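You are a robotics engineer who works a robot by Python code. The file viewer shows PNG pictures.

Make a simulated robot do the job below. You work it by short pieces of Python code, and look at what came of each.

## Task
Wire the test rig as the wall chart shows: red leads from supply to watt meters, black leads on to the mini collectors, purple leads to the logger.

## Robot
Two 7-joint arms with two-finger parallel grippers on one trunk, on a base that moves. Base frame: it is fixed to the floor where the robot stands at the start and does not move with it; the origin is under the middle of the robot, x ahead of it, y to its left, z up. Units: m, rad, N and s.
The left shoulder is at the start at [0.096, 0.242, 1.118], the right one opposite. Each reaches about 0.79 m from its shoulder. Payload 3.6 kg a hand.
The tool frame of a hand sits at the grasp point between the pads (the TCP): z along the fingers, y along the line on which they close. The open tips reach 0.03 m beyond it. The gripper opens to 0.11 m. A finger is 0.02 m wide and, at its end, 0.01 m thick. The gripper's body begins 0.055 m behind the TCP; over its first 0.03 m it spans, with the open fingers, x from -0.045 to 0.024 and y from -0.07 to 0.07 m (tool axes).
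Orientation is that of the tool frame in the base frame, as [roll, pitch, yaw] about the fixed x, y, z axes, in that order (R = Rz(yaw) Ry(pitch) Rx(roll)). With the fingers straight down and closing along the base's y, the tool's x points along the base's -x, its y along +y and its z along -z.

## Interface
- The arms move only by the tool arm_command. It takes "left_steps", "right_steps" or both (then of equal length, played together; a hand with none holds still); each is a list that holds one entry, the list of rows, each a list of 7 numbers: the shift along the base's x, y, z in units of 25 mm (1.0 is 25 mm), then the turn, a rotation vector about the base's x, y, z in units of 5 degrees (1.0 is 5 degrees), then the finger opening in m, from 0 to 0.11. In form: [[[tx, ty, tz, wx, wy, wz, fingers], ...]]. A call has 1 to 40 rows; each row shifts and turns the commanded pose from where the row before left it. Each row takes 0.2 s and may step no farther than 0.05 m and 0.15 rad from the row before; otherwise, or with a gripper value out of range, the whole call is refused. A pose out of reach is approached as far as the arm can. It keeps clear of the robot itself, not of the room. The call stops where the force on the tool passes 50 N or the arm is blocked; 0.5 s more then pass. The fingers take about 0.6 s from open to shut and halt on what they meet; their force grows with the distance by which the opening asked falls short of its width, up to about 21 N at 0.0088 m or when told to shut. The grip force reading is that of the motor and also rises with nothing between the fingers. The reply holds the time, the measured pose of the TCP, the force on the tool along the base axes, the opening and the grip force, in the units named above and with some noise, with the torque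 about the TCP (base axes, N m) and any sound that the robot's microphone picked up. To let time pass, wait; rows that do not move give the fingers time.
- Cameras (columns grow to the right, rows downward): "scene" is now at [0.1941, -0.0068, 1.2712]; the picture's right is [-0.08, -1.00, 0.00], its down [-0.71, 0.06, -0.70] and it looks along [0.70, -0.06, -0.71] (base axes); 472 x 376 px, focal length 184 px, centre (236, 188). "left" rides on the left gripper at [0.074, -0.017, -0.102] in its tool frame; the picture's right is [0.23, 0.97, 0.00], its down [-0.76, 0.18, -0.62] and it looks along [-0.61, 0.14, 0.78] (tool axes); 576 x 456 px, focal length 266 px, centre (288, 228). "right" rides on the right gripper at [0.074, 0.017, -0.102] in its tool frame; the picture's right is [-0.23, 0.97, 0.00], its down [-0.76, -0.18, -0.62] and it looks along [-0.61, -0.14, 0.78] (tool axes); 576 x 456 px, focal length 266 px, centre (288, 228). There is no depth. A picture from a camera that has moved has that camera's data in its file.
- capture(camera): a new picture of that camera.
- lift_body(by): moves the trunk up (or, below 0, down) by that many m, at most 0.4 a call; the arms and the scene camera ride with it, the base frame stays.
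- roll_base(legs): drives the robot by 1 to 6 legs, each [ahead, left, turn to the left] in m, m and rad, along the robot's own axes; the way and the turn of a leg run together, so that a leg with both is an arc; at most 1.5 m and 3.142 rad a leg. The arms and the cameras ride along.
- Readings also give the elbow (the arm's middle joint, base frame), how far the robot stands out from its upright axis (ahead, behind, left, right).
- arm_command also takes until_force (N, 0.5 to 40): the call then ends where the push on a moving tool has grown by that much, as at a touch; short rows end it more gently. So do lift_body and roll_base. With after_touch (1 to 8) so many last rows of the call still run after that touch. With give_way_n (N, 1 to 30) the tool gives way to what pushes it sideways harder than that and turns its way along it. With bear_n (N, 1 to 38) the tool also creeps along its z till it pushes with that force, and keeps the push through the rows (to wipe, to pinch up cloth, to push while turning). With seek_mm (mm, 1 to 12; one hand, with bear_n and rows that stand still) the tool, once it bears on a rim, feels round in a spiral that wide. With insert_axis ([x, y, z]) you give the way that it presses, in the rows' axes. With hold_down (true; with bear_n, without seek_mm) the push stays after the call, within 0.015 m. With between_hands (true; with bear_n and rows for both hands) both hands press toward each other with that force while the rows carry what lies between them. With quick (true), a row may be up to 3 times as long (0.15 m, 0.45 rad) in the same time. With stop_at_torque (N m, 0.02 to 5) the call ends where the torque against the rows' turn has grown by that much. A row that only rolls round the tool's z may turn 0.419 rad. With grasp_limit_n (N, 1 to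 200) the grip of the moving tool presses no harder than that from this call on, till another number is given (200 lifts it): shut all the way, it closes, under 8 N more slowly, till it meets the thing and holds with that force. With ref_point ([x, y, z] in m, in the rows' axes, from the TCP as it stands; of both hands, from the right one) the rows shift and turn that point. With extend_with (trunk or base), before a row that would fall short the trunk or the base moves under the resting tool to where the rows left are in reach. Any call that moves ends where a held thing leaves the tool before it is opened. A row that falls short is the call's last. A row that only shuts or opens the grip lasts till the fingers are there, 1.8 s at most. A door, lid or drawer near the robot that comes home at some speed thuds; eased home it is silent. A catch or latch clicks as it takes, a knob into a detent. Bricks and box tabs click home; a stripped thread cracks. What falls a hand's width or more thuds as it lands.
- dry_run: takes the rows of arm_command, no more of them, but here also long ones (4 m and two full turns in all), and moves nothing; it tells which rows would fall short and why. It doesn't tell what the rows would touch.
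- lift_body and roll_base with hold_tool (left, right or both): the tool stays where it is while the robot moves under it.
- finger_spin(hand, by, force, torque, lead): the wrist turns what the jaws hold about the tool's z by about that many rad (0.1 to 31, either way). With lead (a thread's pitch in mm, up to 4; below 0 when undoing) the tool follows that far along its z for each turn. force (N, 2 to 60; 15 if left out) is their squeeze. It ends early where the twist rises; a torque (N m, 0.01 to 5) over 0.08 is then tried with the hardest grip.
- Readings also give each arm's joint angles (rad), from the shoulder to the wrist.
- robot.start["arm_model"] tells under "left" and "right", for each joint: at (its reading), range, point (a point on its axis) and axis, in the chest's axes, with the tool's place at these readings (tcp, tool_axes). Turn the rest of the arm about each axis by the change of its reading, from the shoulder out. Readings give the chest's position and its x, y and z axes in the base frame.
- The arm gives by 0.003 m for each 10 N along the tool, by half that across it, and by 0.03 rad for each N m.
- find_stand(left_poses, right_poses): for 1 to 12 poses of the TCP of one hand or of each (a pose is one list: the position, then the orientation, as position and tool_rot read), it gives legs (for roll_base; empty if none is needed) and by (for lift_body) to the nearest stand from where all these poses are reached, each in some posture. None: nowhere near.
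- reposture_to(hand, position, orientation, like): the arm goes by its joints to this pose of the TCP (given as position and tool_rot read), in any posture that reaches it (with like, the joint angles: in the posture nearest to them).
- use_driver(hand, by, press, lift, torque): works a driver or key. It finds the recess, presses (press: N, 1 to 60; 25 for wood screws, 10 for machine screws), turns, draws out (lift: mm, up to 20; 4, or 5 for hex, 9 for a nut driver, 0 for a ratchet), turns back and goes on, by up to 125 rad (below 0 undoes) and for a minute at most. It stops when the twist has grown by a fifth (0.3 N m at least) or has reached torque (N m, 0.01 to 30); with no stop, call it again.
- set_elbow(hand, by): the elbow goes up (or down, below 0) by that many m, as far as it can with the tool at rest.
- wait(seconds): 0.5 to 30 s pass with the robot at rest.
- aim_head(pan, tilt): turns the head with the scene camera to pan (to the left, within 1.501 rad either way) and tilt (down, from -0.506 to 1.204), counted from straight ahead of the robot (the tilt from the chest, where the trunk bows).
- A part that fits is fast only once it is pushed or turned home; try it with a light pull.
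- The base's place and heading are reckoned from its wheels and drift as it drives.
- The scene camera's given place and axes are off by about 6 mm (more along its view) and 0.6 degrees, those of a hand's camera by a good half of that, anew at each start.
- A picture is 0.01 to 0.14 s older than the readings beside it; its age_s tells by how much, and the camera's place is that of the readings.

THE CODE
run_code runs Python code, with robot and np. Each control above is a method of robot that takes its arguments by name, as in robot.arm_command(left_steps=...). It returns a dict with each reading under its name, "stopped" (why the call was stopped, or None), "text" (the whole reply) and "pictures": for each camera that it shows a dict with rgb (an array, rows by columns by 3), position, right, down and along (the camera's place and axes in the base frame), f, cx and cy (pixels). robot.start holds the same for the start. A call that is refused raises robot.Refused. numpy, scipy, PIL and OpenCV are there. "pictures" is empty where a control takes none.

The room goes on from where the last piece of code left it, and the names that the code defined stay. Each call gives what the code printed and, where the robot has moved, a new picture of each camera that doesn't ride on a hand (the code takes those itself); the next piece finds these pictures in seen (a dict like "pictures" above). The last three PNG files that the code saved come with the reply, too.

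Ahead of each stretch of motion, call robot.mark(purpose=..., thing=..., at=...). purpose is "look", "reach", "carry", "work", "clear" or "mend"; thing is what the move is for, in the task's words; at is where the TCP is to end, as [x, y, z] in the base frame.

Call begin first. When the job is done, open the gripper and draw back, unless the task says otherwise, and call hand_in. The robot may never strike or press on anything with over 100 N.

Request:
begin()

```text
The code runs in /workdir/runs/start0.
clock: 0.0
left_position: [0.5016, 0.1632, 1.0931]
left_tool_rot: [3.141, -0.002, -3.14]
left_wrist_force: [0.3, 0.5, 0.4]
left_moment: [0.04, 0.01, 0.01]
left_finger_gap: 0.1099
left_finger_force: 0.1
left_joint angles: [2.227, 0.618, -1.644, 1.674, 2.681, -2.124, 1.801]
left_elbow: [0.3427, 0.4011, 1.2293]
right_position: [0.3425, -0.4987, 1.0992]
right_tool_rot: [-3.142, 0.0, -3.141]
right_wrist_force: [0.6, 0.4, -0.9]
right_moment: [0.01, -0.03, 0.01]
right_finger_gap: 0.1099
right_finger_force: 0.0
right_joint angles: [2.08, -0.15, 1.269, 1.908, 0.372, 2.236, 0.497]
right_elbow: [0.3925, -0.222, 1.2166]
trunk travel left (down, up): [-0.235, 0.528]
robot x, y, heading: [-0.0009, -0.0011, 0.001]
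stands out: [0.557, 0.27, 0.465, 0.568]
chest position: [0.0773, 0.001, 1.1228]
chest axes: [[0.9771, 0.0, -0.2127], [0.0, 1.0, 0.0], [0.2127, 0.0, 0.9771]]
head pan, tilt: [-0.08, 0.792]
at 0 s; pictures: scene
```

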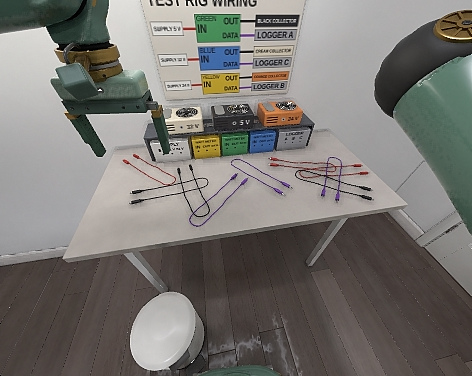

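```python
from PIL import Image
import numpy as np, json
print(robot.start.keys())
print({k:v for k,v in robot.start.items() if k not in ('pictures','text')})
def save(p,name,scale=1,crop=None):
    im=Image.fromarray(np.asarray(p['rgb']).astype(np.uint8))
    if crop: im=im.crop(crop)
    if scale!=1: im=im.resize((int(im.width*scale),int(im.height*scale)),Image.LANCZOS)
    im.save(name)
P={}
for c in ['scene','left','right']:
    r=robot.capture(camera=c)
    P[c]=r['pictures'][c]
    print(c,{k:v for k,v in P[c].items() if k!='rgb'})
save(P['scene'],'s.png',4,(100,0,420,260))
save(P['left'],'l.png',2)
save(P['right'],'r.png',2)
```

```text
dict_keys(['stopped', 'text', 'clock', 'left_position', 'left_tool_rot', 'left_wrist_force', 'left_moment', 'left_finger_gap', 'left_finger_force', 'left_joint angles', 'left_elbow', 'right_position', 'right_tool_rot', 'right_wrist_force', 'right_moment', 'right_finger_gap', 'right_finger_force', 'right_joint angles', 'right_elbow', 'trunk travel left (down, up)', 'robot x, y, heading', 'stands out', 'chest position', 'chest axes', 'head pan, tilt', 'pictures', 'arm_model'])
{'stopped': None, 'clock': 0.0, 'left_position': [0.5016, 0.1632, 1.0931], 'left_tool_rot': [3.141, -0.002, -3.14], 'left_wrist_force': [0.3, 0.5, 0.4], 'left_moment': [0.04, 0.01, 0.01], 'left_finger_gap': 0.1099, 'left_finger_force': 0.1, 'left_joint angles': [2.227, 0.618, -1.644, 1.674, 2.681, -2.124, 1.801], 'left_elbow': [0.3427, 0.4011, 1.2293], 'right_position': [0.3425, -0.4987, 1.0992], 'right_tool_rot': [-3.142, 0.0, -3.141], 'right_wrist_force': [0.6, 0.4, -0.9], 'right_moment': [0.01, -0.03, 0.01], 'right_finger_gap': 0.1099, 'right_finger_force': 0.0, 'right_joint angles': [2.08, -0.15, 1.269, 1.908, 0.372, 2.236, 0.497], 'right_elbow': [0.3925,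 -0.222, 1.2166], 'trunk travel left (down, up)': [-0.235, 0.528], 'robot x, y, heading': [-0.0009, -0.0011, 0.001], 'stands out': [0.557, 0.27, 0.465, 0.568], 'chest position': [0.0773, 0.001, 1.1228], 'chest axes': [[0.9771, 0.0, -0.2127], [0.0, 1.0, 0.0], [0.2127, 0.0, 0.9771]], 'head pan, tilt': [-0.08, 0.792], 'arm_model': {'left': {'at': [2.22721, 0.61854, -1.64497, 1.67429, 2.681, -2.12424, 1.80205], 'range': [[-1.15192, 2.96706], [-0.40143, 2.56563], [-2.56563, 2.56563], [0.03491, 2.51327], [-2.86234, 2.86234], [-2.86234, 2.86234], [-3.00197, 3.00197]], 'point': [[0.0193, 0.1737, 0.0001], [0.0193, 0.2417, 0.0001], [0.0796, 0.296, 0.0467], [0.2352, 0.399, 0.164], [0.2954, 0.3333, 0.2016], [0.3803, 0.1633, 0.2489], [0.392, 0.1633, 0.1952]], 'axis': [[0.0, -1.0, 0.0], [-0.6108, 0.0, 0.7918], [-0.6451, -0.5799, -0.4976], [0.5752, 0.0603, -0.8158], [-0.4337, 0.868, -0.2416], [-0.9301, 0.1977, 0.3097], [-0.2124, 0.0, 0.9772]], 'slides': [False, False, False, False, False, False, False], 'tcp': [0.4207, 0.1633, 0.0632], 'tool_axes': [[-0.9772, -0.0009, -0.2124], [-0.0008, 1.0, -0.0002], [0.2124, 0.0, -0.9772]]}, 'right': {'at': [2.08131, -0.1508, 1.26833, 1.90695, 0.37228, 2.23542, 0.49707], 'range': [[-1.15192, 2.96706], [-0.40143, 2.56563], [-2.56563, 2.56563], [0.03491, 2.51327], [-2.86234, 2.86234], [-2.86234, 2.86234], [-3.00197, 3.00197]], 'point': [[0.0193, -0.1736, 0.0002], [0.0193, -0.2417, 0.0002], [0.1, -0.2276, 0.0454], [0.2877, -0.2223, 0.1607], [0.2832, -0.3139, 0.1912], [0.2237, -0.4981, 0.2209], [0.2354, -0.4982, 0.1672]], 'axis': [[0.0, -1.0, 0.0], [0.4891, 0.0, -0.8722], [0.8623, 0.1502, 0.4836], [0.506, -0.2945, -0.8107], [-0.3038, -0.9405, 0.152], [0.5104, -0.7613, -0.3999], [0.213, -0.001, -0.9771]], 'slides': [False, False, False, False, False, False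, False], 'tcp': [0.2642, -0.4983, 0.0353], 'tool_axes': [[-0.9771, -0.0009, -0.213], [-0.0006, 1.0, -0.0012], [0.213, -0.001, -0.9771]]}}}
scene {'position': array([ 0.1941, -0.0068,  1.2712]), 'right': array([-0.0804, -0.9968,  0.    ]), 'down': array([-0.7102,  0.0573, -0.7017]), 'along': array([ 0.6994, -0.0564, -0.7125]), 'f': 183.9, 'cx': 236.0, 'cy': 188.0, 'age_s': 0.076}
left {'position': array([0.4288, 0.1451, 1.1964]), 'right': array([-0.2289,  0.9734,  0.0011]), 'down': array([0.7616, 0.1784, 0.623 ]), 'along': array([ 0.6062,  0.1434, -0.7822]), 'f': 266.4, 'cx': 288.0, 'cy': 228.0, 'age_s': 0.087}
right {'position': array([ 0.2703, -0.481 ,  1.2005]), 'right': array([ 2.263e-01,  9.740e-01, -8.000e-04]), 'down': array([ 0.7615, -0.1763,  0.6238]), 'along': array([ 0.6075, -0.1417, -0.7816]), 'f': 266.4, 'cx': 288.0, 'cy': 228.0, 'age_s': 0.085}
at 0 s; pictures: s.png, l.png, r.png
```

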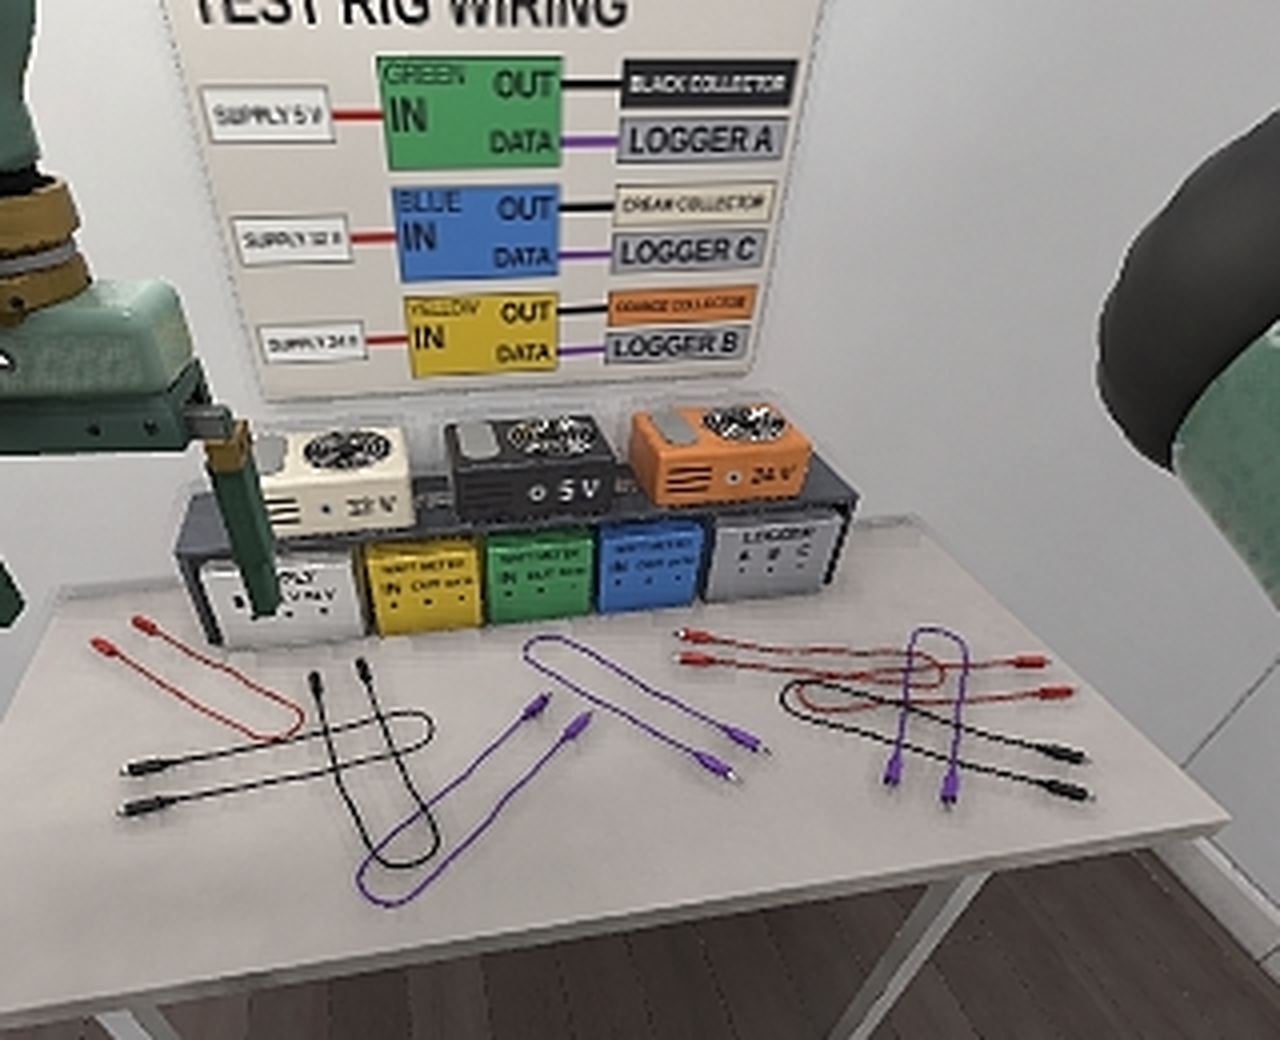

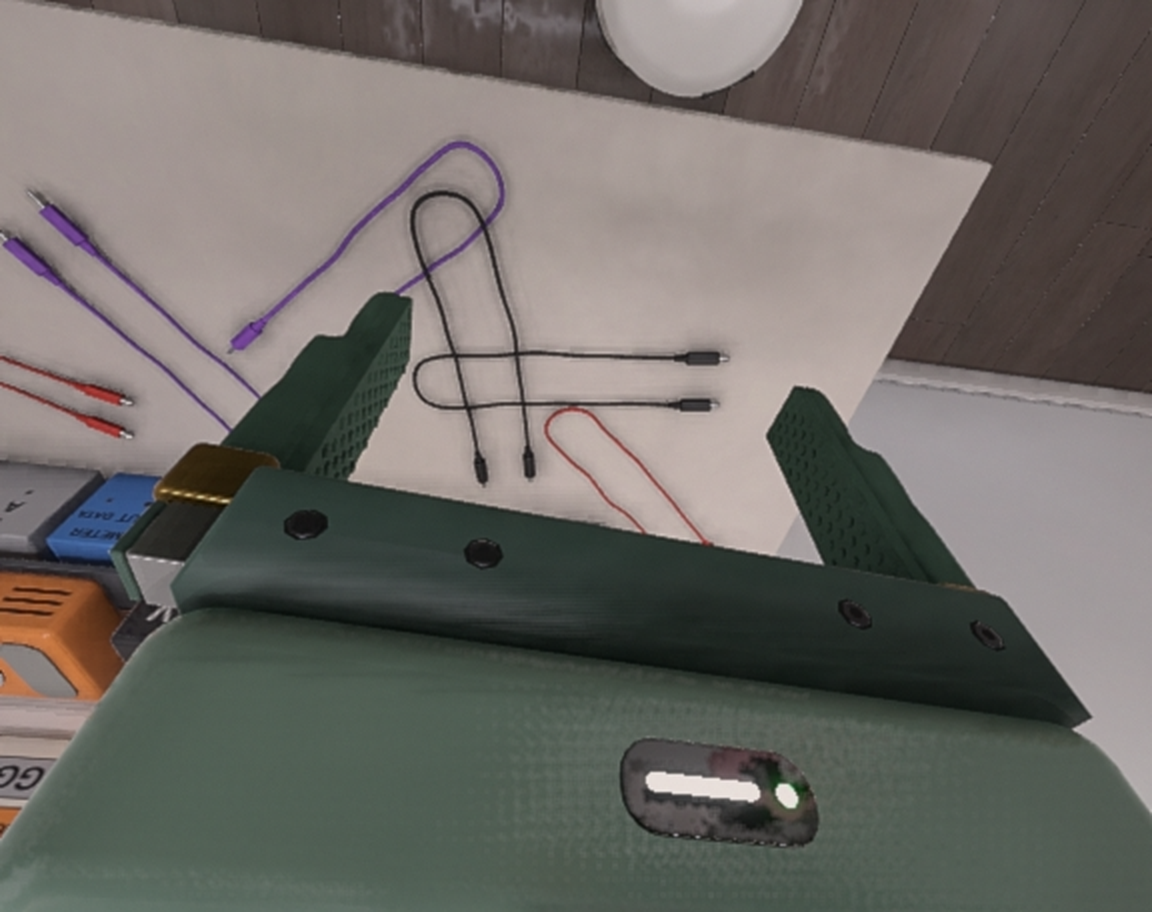

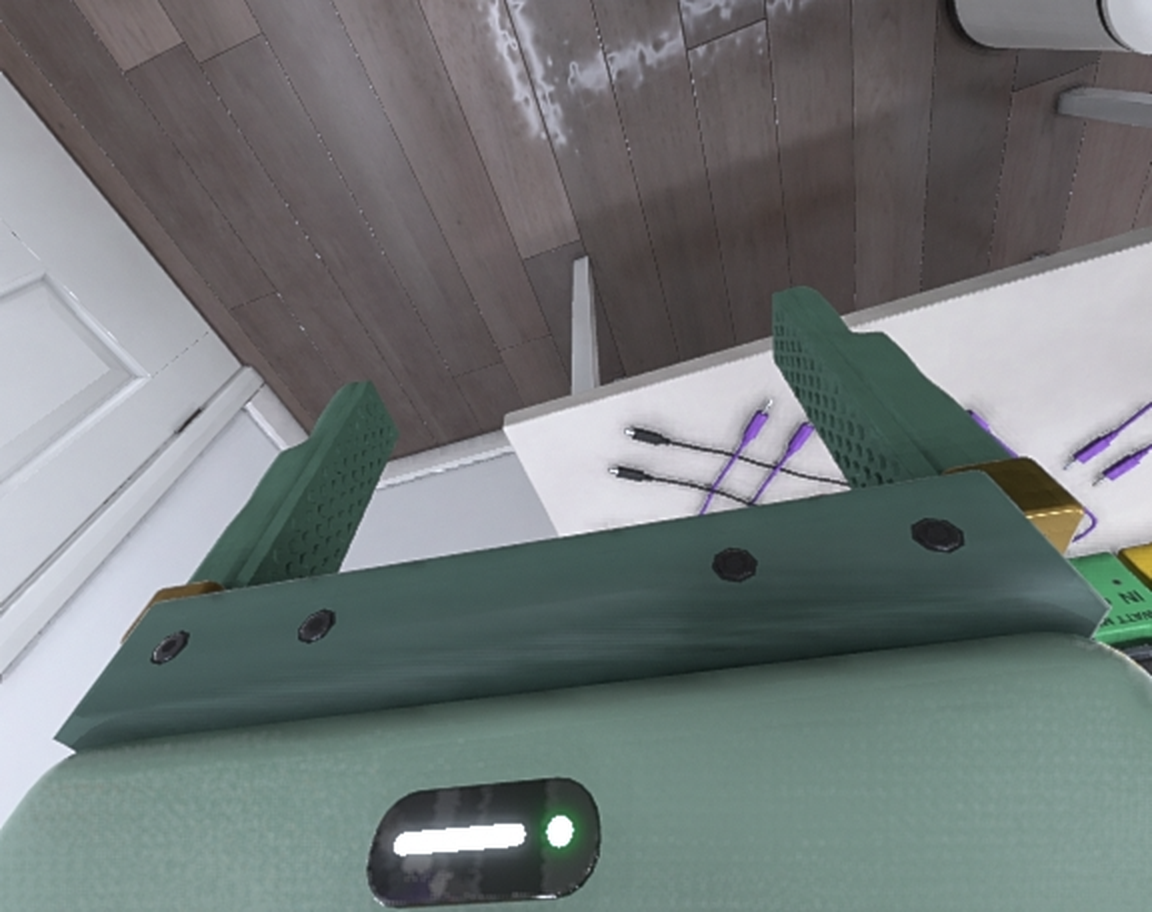

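```python
def ray(p,u,v):
    d=np.array(p['along'])+np.array(p['right'])*(u-p['cx'])/p['f']+np.array(p['down'])*(v-p['cy'])/p['f']
    return np.array(p['position']),d/np.linalg.norm(d)
def tri(obs):
    A=np.zeros((3,3));b=np.zeros(3);R=[]
    for p,u,v in obs:
        o,d=ray(p,u,v);M=np.eye(3)-np.outer(d,d);A+=M;b+=M@o;R.append((o,M))
    x=np.linalg.solve(A,b)
    return x,[round(float(np.linalg.norm(M@(x-o))),4) for o,M in R]
def onz(p,u,v,z):
    o,d=ray(p,u,v);return o+d*(z-o[2])/d[2]
def proj(p,X):
    d=np.array(X)-p['position'];z=d@p['along']
    return np.array([p['cx']+p['f']*(d@p['right'])/z,p['cy']+p['f']*(d@p['down'])/z])
np.set_printoptions(precision=4,suppress=True)
S=P['scene'];L=P['left'];Rr=P['right']
print(tri([(S,63.5,258),(L,495,81.5)]))
print(tri([(S,407.5,205),(Rr,252.5,212.5)]))
def s4(x,y): return (100+x/4,y/4)
print(tri([(S,*s4(143,768)),(L,350,202.5)]))
print(tri([(S,*s4(143,807)),(L,352,179)]))
print(tri([(S,*s4(1070,792)),(Rr,324,218)]))
print(tri([(S,*s4(1062,755)),(Rr,315,236.5)]))
print(tri([(S,*s4(714,767)),(L,31,112)]))
print(tri([(S,*s4(574,728)),(L,124,168),(Rr,545,223)]))
save(S,'s.png',2.5)
save(S,'s2.png',7,(135,90,325,180))
```

```text
(array([0.4325, 0.4204, 0.8082]), [0.0013, 0.0013])
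(array([ 0.5381, -0.6118,  0.7912]), [0.0008, 0.0008])
(array([0.6468, 0.3011, 0.817 ]), [0.0035, 0.0035])
(array([0.6055, 0.2895, 0.8139]), [0.0028, 0.0028])
(array([ 0.5692, -0.4827,  0.8051]), [0.0004, 0.0004])
(array([ 0.6156, -0.5066,  0.7993]), [0.0004, 0.0004])
(array([ 0.6183, -0.187 ,  0.8021]), [0.0052, 0.0052])
(array([ 0.6828, -0.073 ,  0.7968]), [0.0044, 0.0046, 0.0006])
at 0 s; pictures: s.png, s2.png
```

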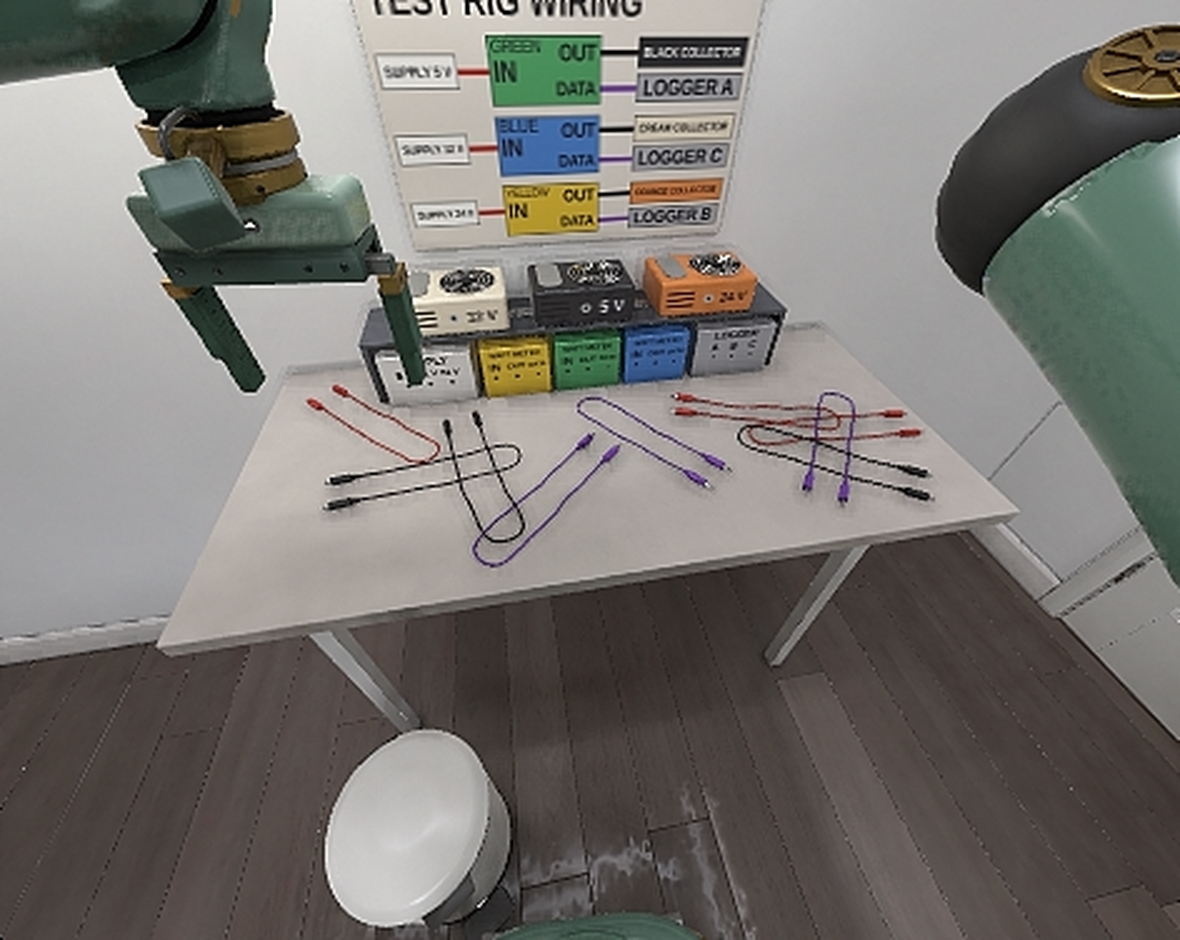

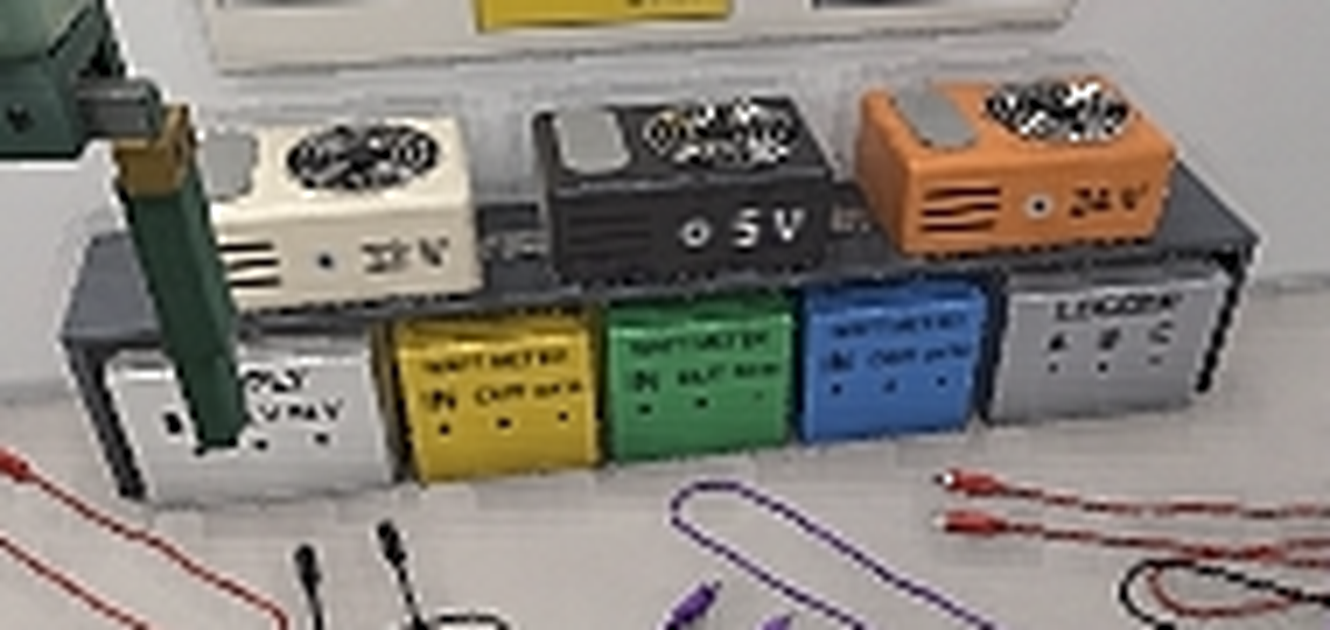

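```python
def s7(x,y): return (135+x/7,90+y/7)
for n,pt in dict(supL=(148,502),supR=(395,485),yL=(418,482),yR=(598,468),gR=(790,450),bR=(970,428),lL=(990,423),lR=(1190,407)).items():
    print(n,onz(S,*s7(*pt),0.80))
for n,pt in dict(FL=(63.5,258),FR=(407.5,205),BL=(115,149),BR=(329,129)).items():
    print(n,onz(S,*pt,0.80))
for z in (0.25,0.3,0.35,0.4):
  print('bin',z,onz(S,162,330,z),onz(S,196,325,z),onz(S,160,369,z))
print('binfoot',onz(S,203,352,0),onz(S,190,367,0))
print('legs',onz(S,165,290,0),onz(S,309,264,0))
print(tri([(S,162,330),(L,350,-5)]))
import cv2
def topdown(p,z,x0,x1,y0,y1,res=0.001):
    xs=np.arange(x1,x0,-res);ys=np.arange(y1,y0,-res)
    X,Y=np.meshgrid(xs,ys,indexing='ij')
    D=np.stack([X,Y,np.full_like(X,z)],-1)-p['position']
    zz=D@p['along']
    u=(p['cx']+p['f']*(D@p['right'])/zz).astype(np.float32);v=(p['cy']+p['f']*(D@p['down'])/zz).astype(np.float32)
    im=cv2.remap(np.asarray(p['rgb']).astype(np.uint8),u-0.5,v-0.5,cv2.INTER_CUBIC)
    im=np.ascontiguousarray(im)
    for x in np.arange(np.ceil(x0*10)/10,x1,0.1):
        r=int((x1-x)/res);cv2.line(im,(0,r),(12,r),(255,255,0),1);cv2.putText(im,'%.1f'%x,(14,r+4),0,0.45,(0,0,255),1)
    for y in np.arange(np.ceil(y0*10)/10,y1,0.1):
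        c=int((y1-y)/res);cv2.line(im,(c,im.shape[0]-12),(c,im.shape[0]),(255,255,0),1);cv2.putText(im,'%.1f'%y,(c-12,im.shape[0]-16),0,0.45,(0,0,255),1)
    return im
Image.fromarray(topdown(S,0.803,0.35,1.05,-0.7,0.5)).save('t.png')
Image.fromarray(topdown(L,0.803,0.35,1.05,-0.7,0.5)).save('t2.png')
```

```text
supL [0.8374 0.2766 0.8   ]
supR [0.8426 0.1309 0.8   ]
yL [0.8445 0.1173 0.8   ]
yR [0.8501 0.0077 0.8   ]
gR [ 0.8594 -0.1127  0.8   ]
bR [ 0.8741 -0.2305  0.8   ]
lL [ 0.8786 -0.2446  0.8   ]
lR [ 0.8862 -0.3791  0.8   ]
FL [0.4368 0.4263 0.8   ]
FR [ 0.5328 -0.6012  0.8   ]
BL [0.9489 0.4841 0.8   ]
BR [ 1.0513 -0.5665  0.8   ]
bin 0.25 [0.3434 0.3099 0.25  ] [0.3494 0.1611 0.25  ] [0.2186 0.293  0.25  ]
bin 0.3 [0.3361 0.2944 0.3   ] [0.3418 0.1529 0.3   ] [0.2174 0.2783 0.3   ]
bin 0.35 [0.3288 0.2789 0.35  ] [0.3342 0.1447 0.35  ] [0.2162 0.2637 0.35  ]
bin 0.4 [0.3215 0.2633 0.4   ] [0.3266 0.1364 0.4   ] [0.215 0.249 0.4  ]
binfoot [0.2705 0.1581 0.    ] [0.2198 0.2198 0.    ]
legs [0.5824 0.4088 0.    ] [ 0.6683 -0.55    0.    ]
(array([0.3453, 0.3017, 0.2584]), [0.0063, 0.0063])
at 0 s; pictures: t.png, t2.png
```

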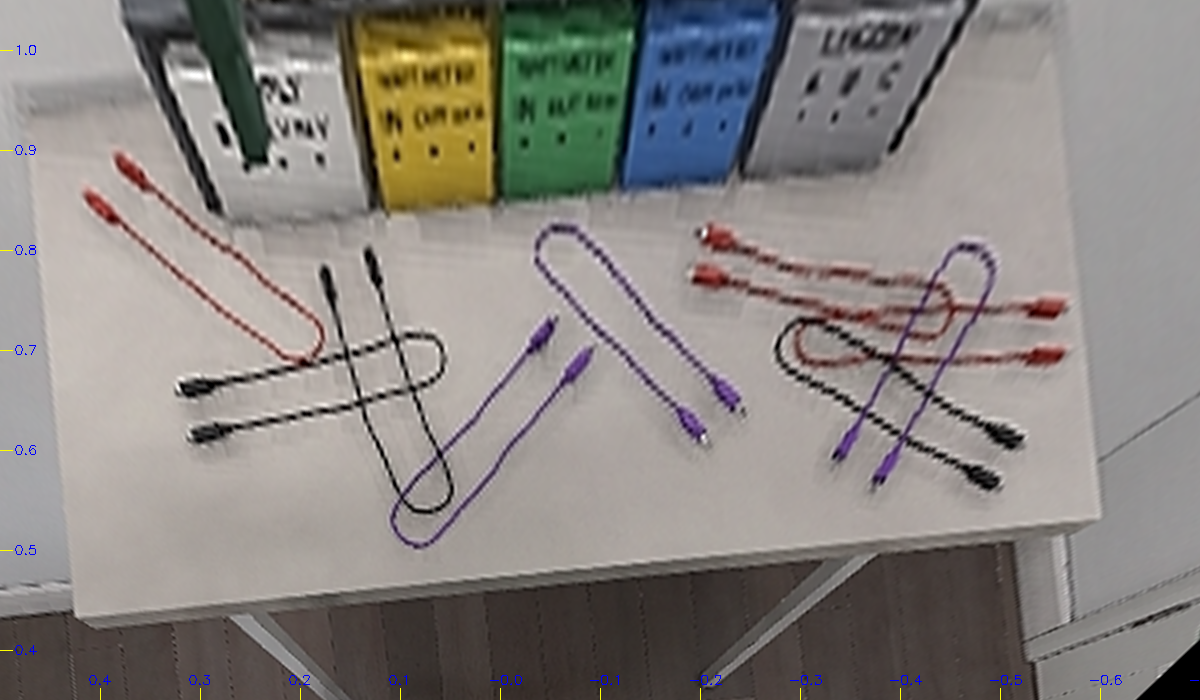

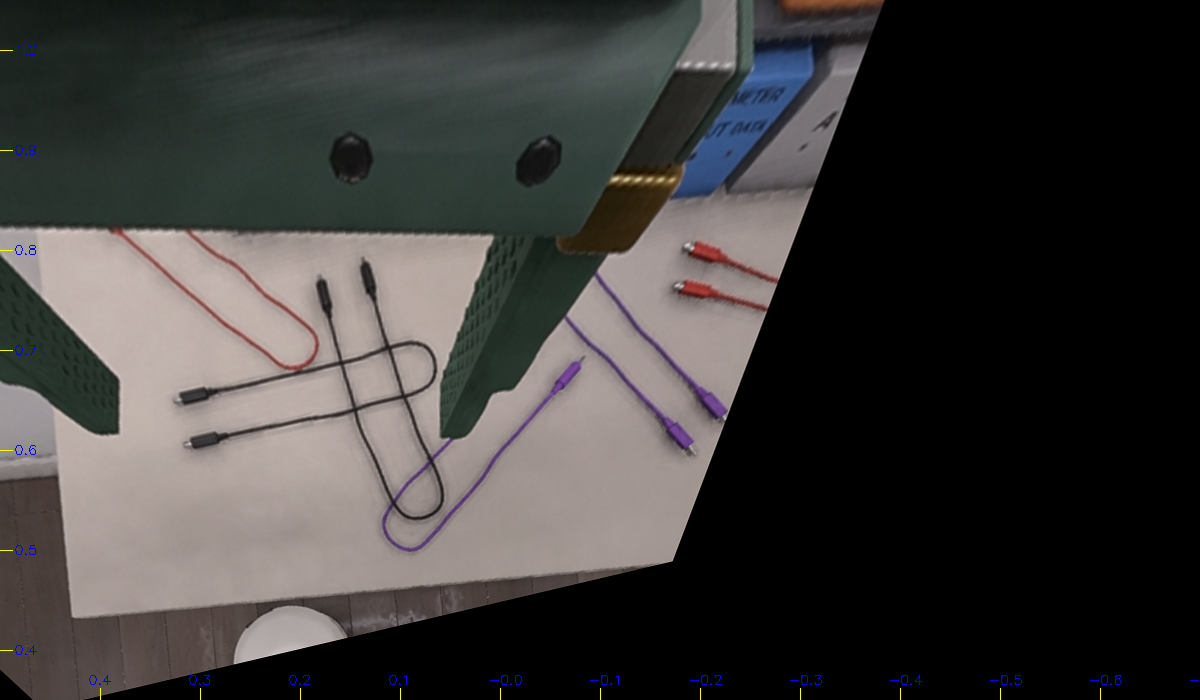

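```python
from scipy.spatial.transform import Rotation as Ro
def Rz(a): return Ro.from_euler('z',a).as_matrix()
def Ry(a): return Ro.from_euler('y',a).as_matrix()
def Rx(a): return Ro.from_euler('x',a).as_matrix()
R0=np.diag([-1.,1,-1])
def Rt(head,tilt,roll=0): return Rz(np.radians(head))@Rx(np.radians(roll))@Ry(-np.radians(tilt))@R0
def rpy(R): return Ro.from_matrix(R).as_euler('xyz')
def Rm(r): return Ro.from_euler('xyz',r).as_matrix()
def pose(p,R): return [float(x) for x in list(p)+list(rpy(R))]
print(Rt(0,30))
lp=[pose([0.79,0.23,0.87],Rt(5,30)),pose([0.835,0.39,0.83],Rt(50,30)),pose([0.83,0.1,0.97],Rt(5,30)),pose([0.65,0.29,0.83],Rt(100,30))]
rp=[pose([0.84,-0.35,0.87],Rt(5,30)),pose([0.81,-0.02,0.87],Rt(5,30)),pose([0.74,-0.53,0.83],Rt(-88,30)),pose([0.77,-0.22,0.83],Rt(78,30))]
print(robot.find_stand(left_poses=lp,right_poses=rp)['text'])
print(robot.find_stand(right_poses=[pose([0.79,0.2,0.87],Rt(5,30))])['text'])
print(robot.find_stand(left_poses=lp)['text'])
for z in (0.1,0.2,0.3,0.4,0.6): print(z,onz(S,240,365.5,z),onz(S,200,375,z),onz(S,280,375,z))
save(S,'s.png',7,(30,0,190,170))
save(S,'s2.png',6,(110,280,320,376))
```

```text
[[-0.866  0.     0.5  ]
 [ 0.     1.     0.   ]
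 [-0.5    0.    -0.866]]
legs: [[0.3, -0.15, 0.0]]
by: 0.0
legs: [[0.0, 0.0, 1.047]]
by: -0.1
legs: [[0.225, -0.15, 0.0]]
by: -0.1
0.1 [ 0.2044 -0.026   0.1   ] [0.1883 0.155  0.1   ] [ 0.1596 -0.2011  0.1   ]
0.2 [ 0.2035 -0.0244  0.2   ] [0.1888 0.1412 0.2   ] [ 0.1625 -0.1846  0.2   ]
0.3 [ 0.2026 -0.0227  0.3   ] [0.1893 0.1274 0.3   ] [ 0.1655 -0.168   0.3   ]
0.4 [ 0.2017 -0.0211  0.4   ] [0.1898 0.1136 0.4   ] [ 0.1684 -0.1514  0.4   ]
0.6 [ 0.2    -0.0178  0.6   ] [0.1908 0.0859 0.6   ] [ 0.1743 -0.1182  0.6   ]
at 0 s; pictures: scene, s.png, s2.png
```

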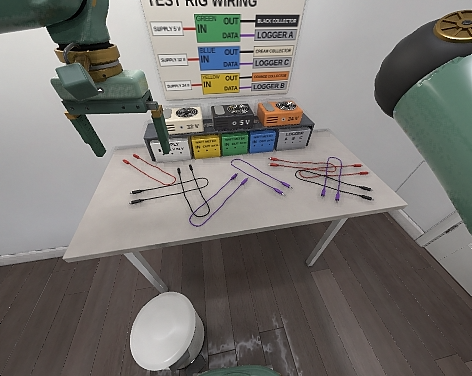

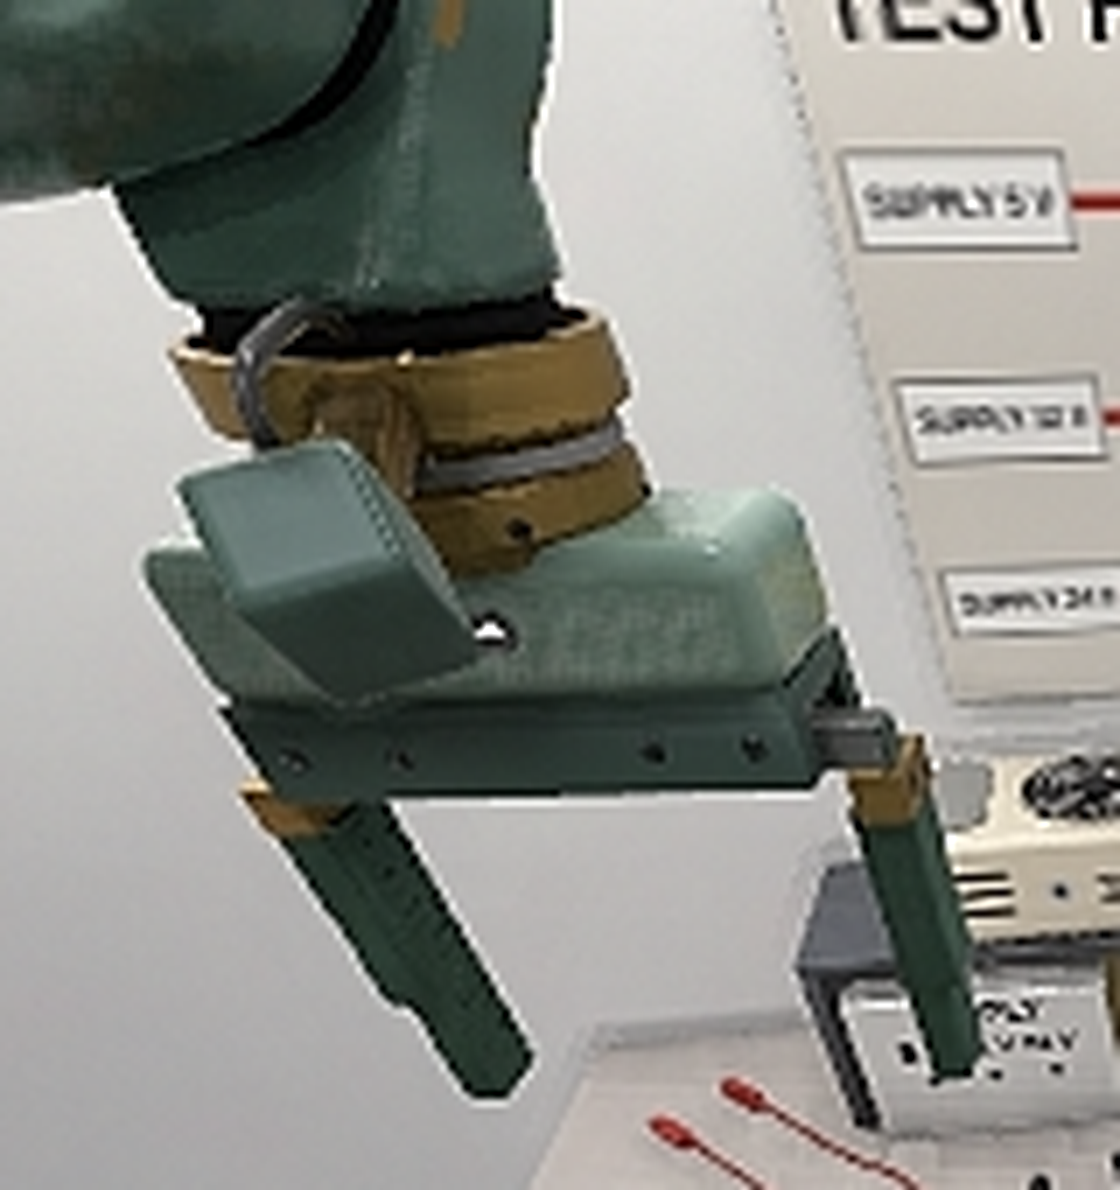

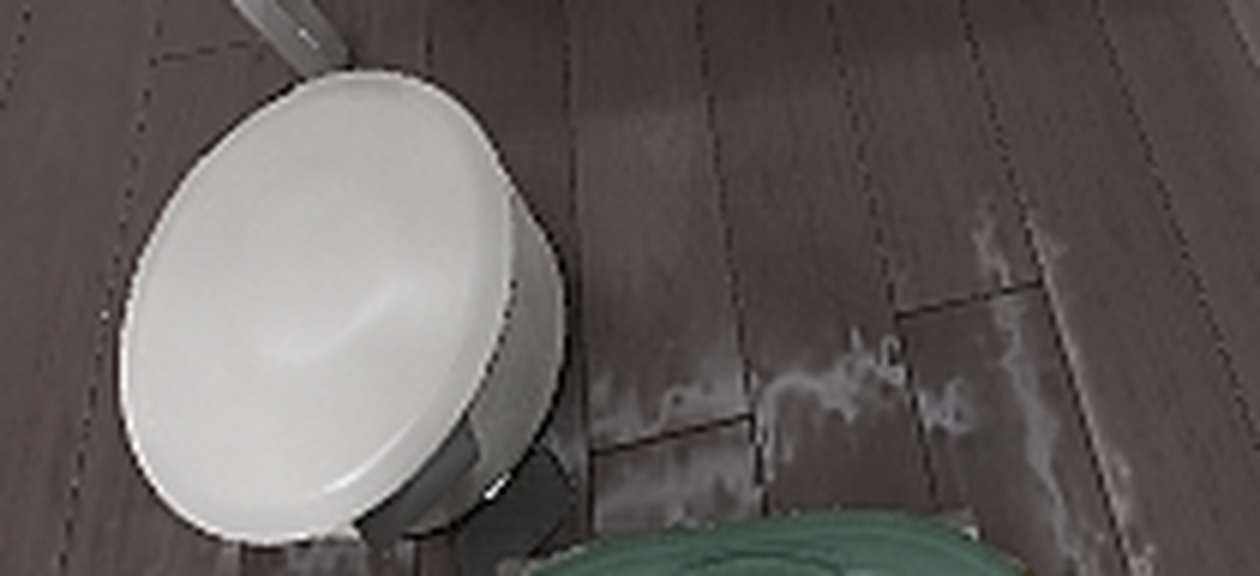

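```python
robot.mark(purpose="reach",thing="test rig and red leads",at=[0.76,0.03,1.09])
r=robot.roll_base(legs=[[0.0,-0.16,0.0]])
print(r['text'])
S1=robot.capture(camera='scene')['pictures']['scene']
L1=robot.capture(camera='left')['pictures']['left']
R1=robot.capture(camera='right')['pictures']['right']
save(S1,'s.png',2.5)
save(S1,'s2.png',6,(80,280,320,376))
```

```text
clock: 1.6
left_position: [0.4992, 0.0076, 1.0942]
left_tool_rot: [-3.141, -0.001, -3.133]
left_wrist_force: [0.7, -0.1, 0.3]
left_moment: [-0.02, 0.03, 0.02]
left_finger_gap: 0.1099
left_finger_force: 0.1
left_joint angles: [2.229, 0.618, -1.646, 1.674, 2.683, -2.126, 1.803]
left_elbow: [0.3384, 0.2388, 1.2312]
right_position: [0.3474, -0.6557, 1.1001]
right_tool_rot: [-3.14, -0.001, -3.132]
right_wrist_force: [0.8, 0.0, 0.3]
right_moment: [-0.03, 0.01, 0.01]
right_finger_gap: 0.1099
right_finger_force: 0.1
right_joint angles: [2.082, -0.15, 1.269, 1.906, 0.372, 2.236, 0.497]
right_elbow: [0.3918, -0.3777, 1.2164]
trunk travel left (down, up): [-0.235, 0.528]
robot x, y, heading: [-0.0008, -0.1604, 0.009]
stands out: [0.557, 0.27, 0.466, 0.567]
chest position: [0.0762, -0.1588, 1.1215]
chest axes: [[0.9771, 0.0068, -0.2127], [-0.0072, 1.0, -0.0012], [0.2127, 0.0027, 0.9771]]
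head pan, tilt: [-0.08, 0.792]
at 2 s; pictures: scene, s.png, s2.png
```

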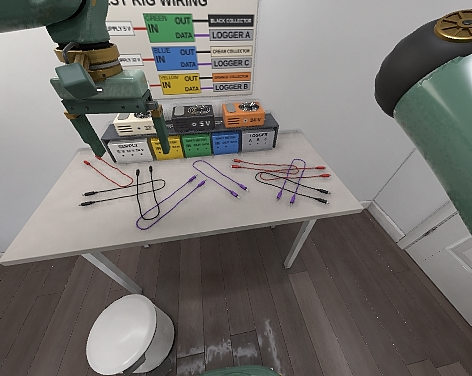

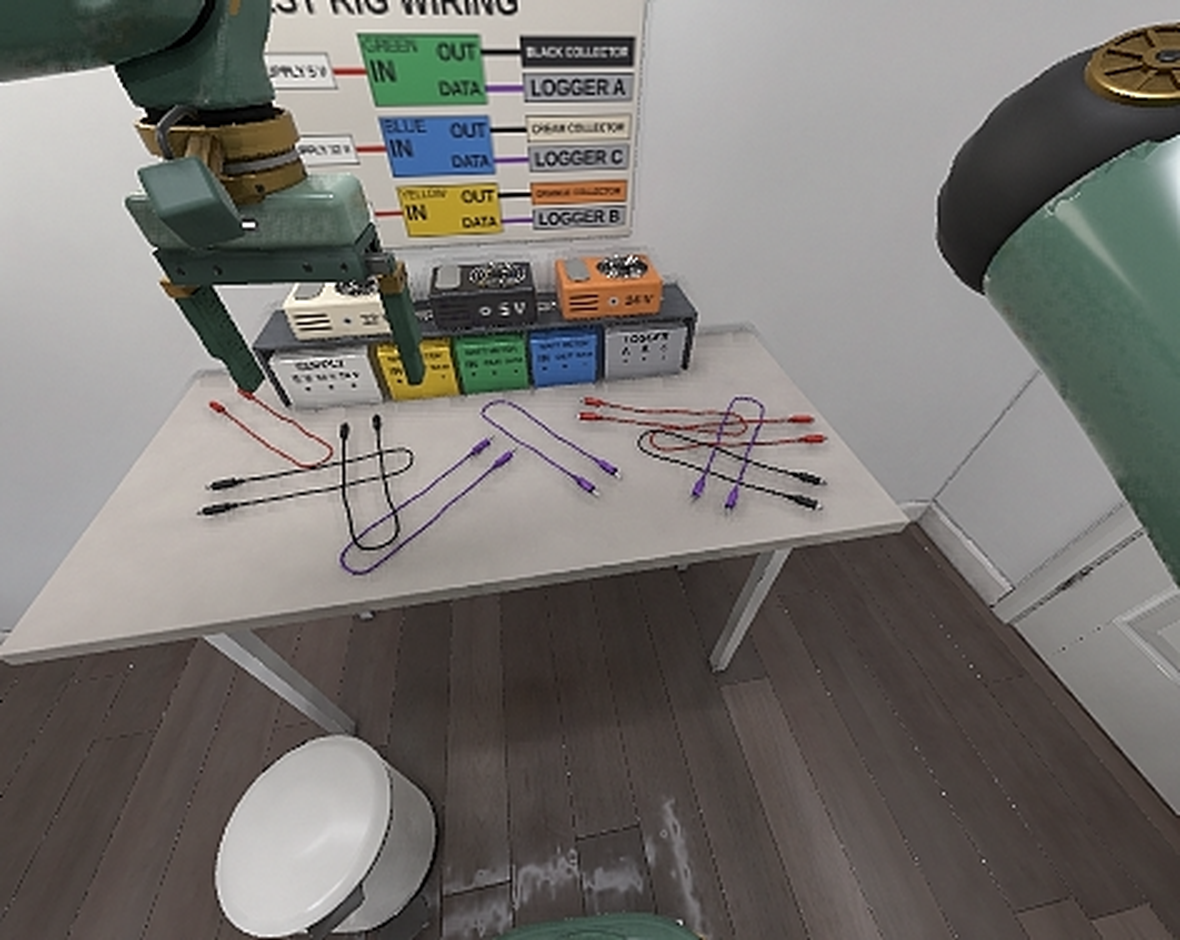

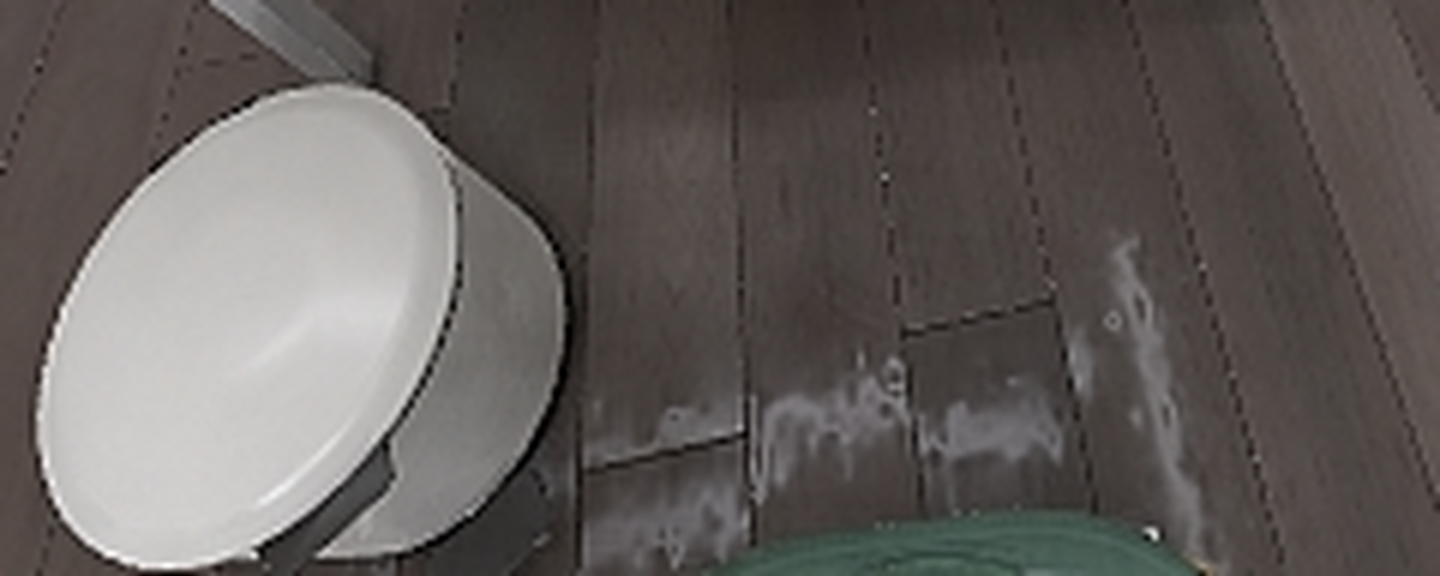

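```python
AM=robot.start['arm_model']
def fk_chest(h,q):
    m=AM[h];R=np.eye(3);t=np.zeros(3);pts=[];axs=[]
    for i in range(7):
        a=np.array(m['axis'][i]);a=a/np.linalg.norm(a);p=np.array(m['point'][i])
        pts.append(R@p+t);axs.append(R@a)
        Q=Ro.from_rotvec(a*(q[i]-m['at'][i])).as_matrix()
        t=R@(p-Q@p)+t;R=R@Q
    return R@np.array(m['tcp'])+t,R@np.array(m['tool_axes']).T,np.array(pts),np.array(axs)
def chest(r): return np.array(r['chest position']),np.array(r['chest axes']).T
def fk(h,q,C):
    p,R,pts,axs=fk_chest(h,q);c,A=C
    return A@p+c,A@R,pts@A.T+c,axs@A.T
for h in ('left','right'):
    p,R,pts,axs=fk(h,r[h+'_joint angles'],chest(r));print(p,rpy(R),pts[3],r[h+'_elbow']);print(np.linalg.norm(np.diff(pts,axis=0),axis=1))
def ik(h,p,R,q0,C,it=60,mid=0.0):
    q=np.array(q0,float);rg=np.array(AM[h]['range'])
    for k in range(it):
        pp,RR,pts,axs=fk(h,q,C)
        e=np.r_[p-pp,0.2*Ro.from_matrix(R@RR.T).as_rotvec()]
        if np.linalg.norm(e)<3e-4: break
        J=np.vstack([np.cross(axs,pp-pts).T,0.2*axs.T])
        w=np.ones(7)
        for _ in range(3):
            Jw=J*w;dq=w*(Jw.T@np.linalg.solve(Jw@Jw.T+3e-4*np.eye(6),e))
            bad=((q+dq<rg[:,0]+0.03)&(dq<0))|((q+dq>rg[:,1]-0.03)&(dq>0))
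            if not (bad&(w>0)).any(): break
            w[bad]=0
        s=np.abs(dq).max()
        if s>0.3: dq*=0.3/s
        q=np.clip(q+dq,rg[:,0]+0.03,rg[:,1]-0.03)
    return q,np.linalg.norm(e)
def track(h,q,p1,R1,C,n=20):
    p0,R0_,_,_=fk(h,q,C);rv=Ro.from_matrix(R1@R0_.T).as_rotvec()
    for s in np.linspace(0,1,n+1)[1:]:
        q,e=ik(h,p0+(np.array(p1)-p0)*s,Ro.from_rotvec(rv*s).as_matrix()@R0_,q,C)
    return q,e
def Cat(x,y,a):
    c,A=chest(robot.start);return Rz(a)@c+np.array([x,y,0]),Rz(a)@A
T={'left':[('R1',[0.835,0.39,0.83],50),('5V',[0.81,0.23,0.87],5),('yIN',[0.82,0.1,0.87],5),('gIN',[0.83,-0.02,0.87],5),('bIN',[0.84,-0.135,0.87],5),('cream',[0.83,0.16,0.965],5),('K1',[0.65,0.29,0.83],100),('K2',[0.76,0.13,0.83],10),('P',[0.7,-0.04,0.83],-38),('trail',[0.72,-0.35,0.83],-90),('logB',[0.85,-0.3,0.87],5)],
 'right':[('R2',[0.77,-0.22,0.83],78),('R3',[0.74,-0.53,0.83],-88),('K3',[0.58,-0.47,0.83],-115),('P2',[0.63,-0.185,0.83],-138),('P3',[0.61,-0.35,0.83],155),('P3b',[0.61,-0.35,0.83],-205),('yIN',[0.82,0.1,0.87],5),('gIN',[0.83,-0.02,0.87],5),('logC',[0.85,-0.34,0.87],5),('orange',[0.87,-0.245,0.965],5),('P',[0.7,-0.04,0.83],-38)]}
for st in [(0.26,-0.16,0.09),(0.3,-0.16,0.09)]:
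  C=Cat(*st);print(st)
  for h in T:
    for n,p,hd in T[h]:
        q=np.array(robot.start[h+'_joint angles'])
        q,e=track(h,q,np.array(p)*[1,1,0]+[-0.03,0,0.95],Rt(hd/2,15),C,8)
        q,e=track(h,q,p,Rt(hd,30),C,8)
        print(h,n,np.round(q,2),round(e,3),np.round(fk(h,q,C)[2][3],2))
```

```text
[0.4994 0.0076 1.094 ] [ 3.1414 -0.0005 -3.1336] [0.3379 0.2421 1.2317] [0.3384, 0.2388, 1.2312]
[0.068  0.0936 0.2204 0.0967 0.1958 0.055 ]
[ 0.3455 -0.6554  1.1004] [-3.1402  0.0008 -3.1335] [ 0.393  -0.379   1.2178] [0.3918, -0.3777, 1.2164]
[0.0681 0.0936 0.2204 0.0967 0.1958 0.055 ]
(0.26, -0.16, 0.09)
left R1 [ 1.54  1.   -1.61  1.32  1.35 -1.31  1.66] 0.0 [0.5  0.35 1.07]
left 5V [ 1.48  1.1  -1.46  1.83  1.37 -1.27  1.2 ] 0.0 [0.47 0.37 1.07]
left yIN [ 1.55  0.81 -1.55  1.88  1.32 -1.49  1.61] 0.0 [0.54 0.32 1.07]
left gIN [ 1.64  0.47 -1.66  1.76  1.37 -1.59  1.88] 0.0 [0.61 0.23 1.08]
left bIN [ 1.72  0.1  -1.75  1.49  1.44 -1.57  1.98] 0.0 [0.64 0.12 1.09]
left cream [ 1.71  0.94 -1.44  1.86  1.6  -1.59  1.42] 0.0 [0.52 0.34 1.11]
left K1 [ 2.21  1.01 -2.53  1.92  1.83 -1.55  2.9 ] 0.039 [0.48 0.36 1.17]
left K2 [ 1.48  0.96 -1.64  2.08  1.17 -1.47  1.8 ] 0.0 [0.5  0.35 1.06]
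left P [ 1.35  0.73 -1.54  2.2   1.17 -1.38  1.19] 0.0 [0.55 0.3  1.01]
left trail [ 1.27 -0.25 -1.34  1.17  1.55 -1.4   0.04] 0.0 [0.6  0.01 0.98]
left logB [ 1.48 -0.37 -1.42  0.9   1.19 -1.68  1.82] 0.03 [ 0.61 -0.02  1.04]
right R2 [ 1.69 -0.31  2.13  0.94  1.04  2.09  0.36] 0.134 [ 0.67 -0.29  1.07]
right R3 [0.53 0.   0.25 1.96 1.2  2.83 2.87] 0.0 [ 0.5  -0.39  0.83]
right K3 [ 0.16 -0.33  0.2   2.41  0.82  2.83  2.97] 0.034 [ 0.38 -0.3   0.82]
right P2 [ 1.62 -0.33  2.24  2.31  0.61  2.83  2.2 ] 0.336 [ 0.67 -0.29  1.05]
right P3 [ 2.11 -0.37  2.48  2.04  0.73  1.49 -1.16] 0.052 [ 0.66 -0.27  1.19]
right P3b [ 1.48 -0.37  1.86  2.38  0.41  2.72  2.8 ] 0.224 [ 0.65 -0.28  1.02]
right yIN [ 2.34 -0.32  2.11  2.26  0.98  2.37  0.62] 0.562 [ 0.64 -0.29  1.27]
right gIN [ 2.3  -0.36  2.41  1.1   0.84  1.8   1.81] 0.324 [ 0.64 -0.28  1.25]
right logC [ 0.68 -0.3   0.21  1.93  2.04  2.26  2.02] 0.0 [ 0.53 -0.29  0.86]
right orange [ 2.25 -0.37  2.43  1.14  0.82  1.39  2.09] 0.122 [ 0.64 -0.27  1.23]
right P [ 1.81 -0.15  2.51  2.28  0.89  2.83 -0.09] 0.412 [ 0.69 -0.33  1.1 ]
(0.3, -0.16, 0.09)
left R1 [ 1.55  1.13 -1.65  1.52  1.32 -1.33  1.75] 0.0 [0.5  0.37 1.08]
left 5V [ 1.5   1.21 -1.51  1.99  1.33 -1.26  1.27] 0.0 [0.48 0.38 1.08]
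left yIN [ 1.56  0.89 -1.59  2.05  1.31 -1.53  1.72] 0.0 [0.57 0.33 1.07]
left gIN [ 1.66  0.51 -1.71  1.93  1.37 -1.65  2.02] 0.0 [0.65 0.24 1.08]
left bIN [ 1.75  0.13 -1.79  1.67  1.46 -1.63  2.15] 0.0 [0.68 0.13 1.1 ]
left cream [ 1.73  1.04 -1.47  2.03  1.61 -1.61  1.51] 0.0 [0.53 0.36 1.11]
left K1 [ 2.2   1.22 -2.47  2.08  1.73 -1.67  2.94] 0.043 [0.47 0.39 1.15]
left K2 [ 1.49  1.03 -1.69  2.22  1.13 -1.52  1.9 ] 0.0 [0.53 0.36 1.06]
left P [ 1.36  0.76 -1.62  2.34  1.11 -1.42  1.33] 0.0 [0.58 0.3  1.02]
left trail [ 1.26 -0.2  -1.41  1.35  1.51 -1.4   0.2 ] 0.0 [0.64 0.02 0.97]
left logB [ 1.54 -0.37 -1.57  1.05  1.34 -1.73  1.99] 0.008 [ 0.66 -0.02  1.05]
right R2 [ 1.94 -0.36  2.42  1.64  1.1   1.91 -0.09] 0.118 [ 0.71 -0.27  1.14]
right R3 [ 0.44 -0.07  0.3   2.12  1.15  2.82  2.79] 0.0 [ 0.51 -0.37  0.82]
right K3 [ 0.04 -0.32  0.17  2.44  0.83  2.81  2.97] 0.051 [ 0.39 -0.3   0.82]
right P2 [ 1.96 -0.36  2.48  2.39  1.31  1.69  2.87] 0.279 [ 0.71 -0.27  1.15]
right P3 [ 2.11 -0.37  2.46  2.21  0.83  1.45 -1.33] 0.06 [ 0.7  -0.27  1.19]
right P3b [ 1.41 -0.36  1.83  2.38  0.26  2.82  2.82] 0.194 [ 0.69 -0.28  1.  ]
right yIN [ 2.41 -0.29  2.16  2.31  0.72  2.3   0.65] 0.549 [ 0.67 -0.3   1.28]
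right gIN [ 1.92 -0.33  2.34  1.44  1.33  1.97  1.04] 0.331 [ 0.71 -0.28  1.14]
right logC [ 2.21 -0.33  2.42  1.92  1.58  1.3   1.02] 0.093 [ 0.69 -0.28  1.22]
right orange [ 2.19 -0.31  2.33  1.06  0.75  1.68  1.96] 0.167 [ 0.7  -0.29  1.22]
right P [ 2.05 -0.37  2.38  2.35  1.22  2.04  0.93] 0.385 [ 0.7  -0.27  1.18]
at 2 s; pictures: none, as the robot has not moved
```

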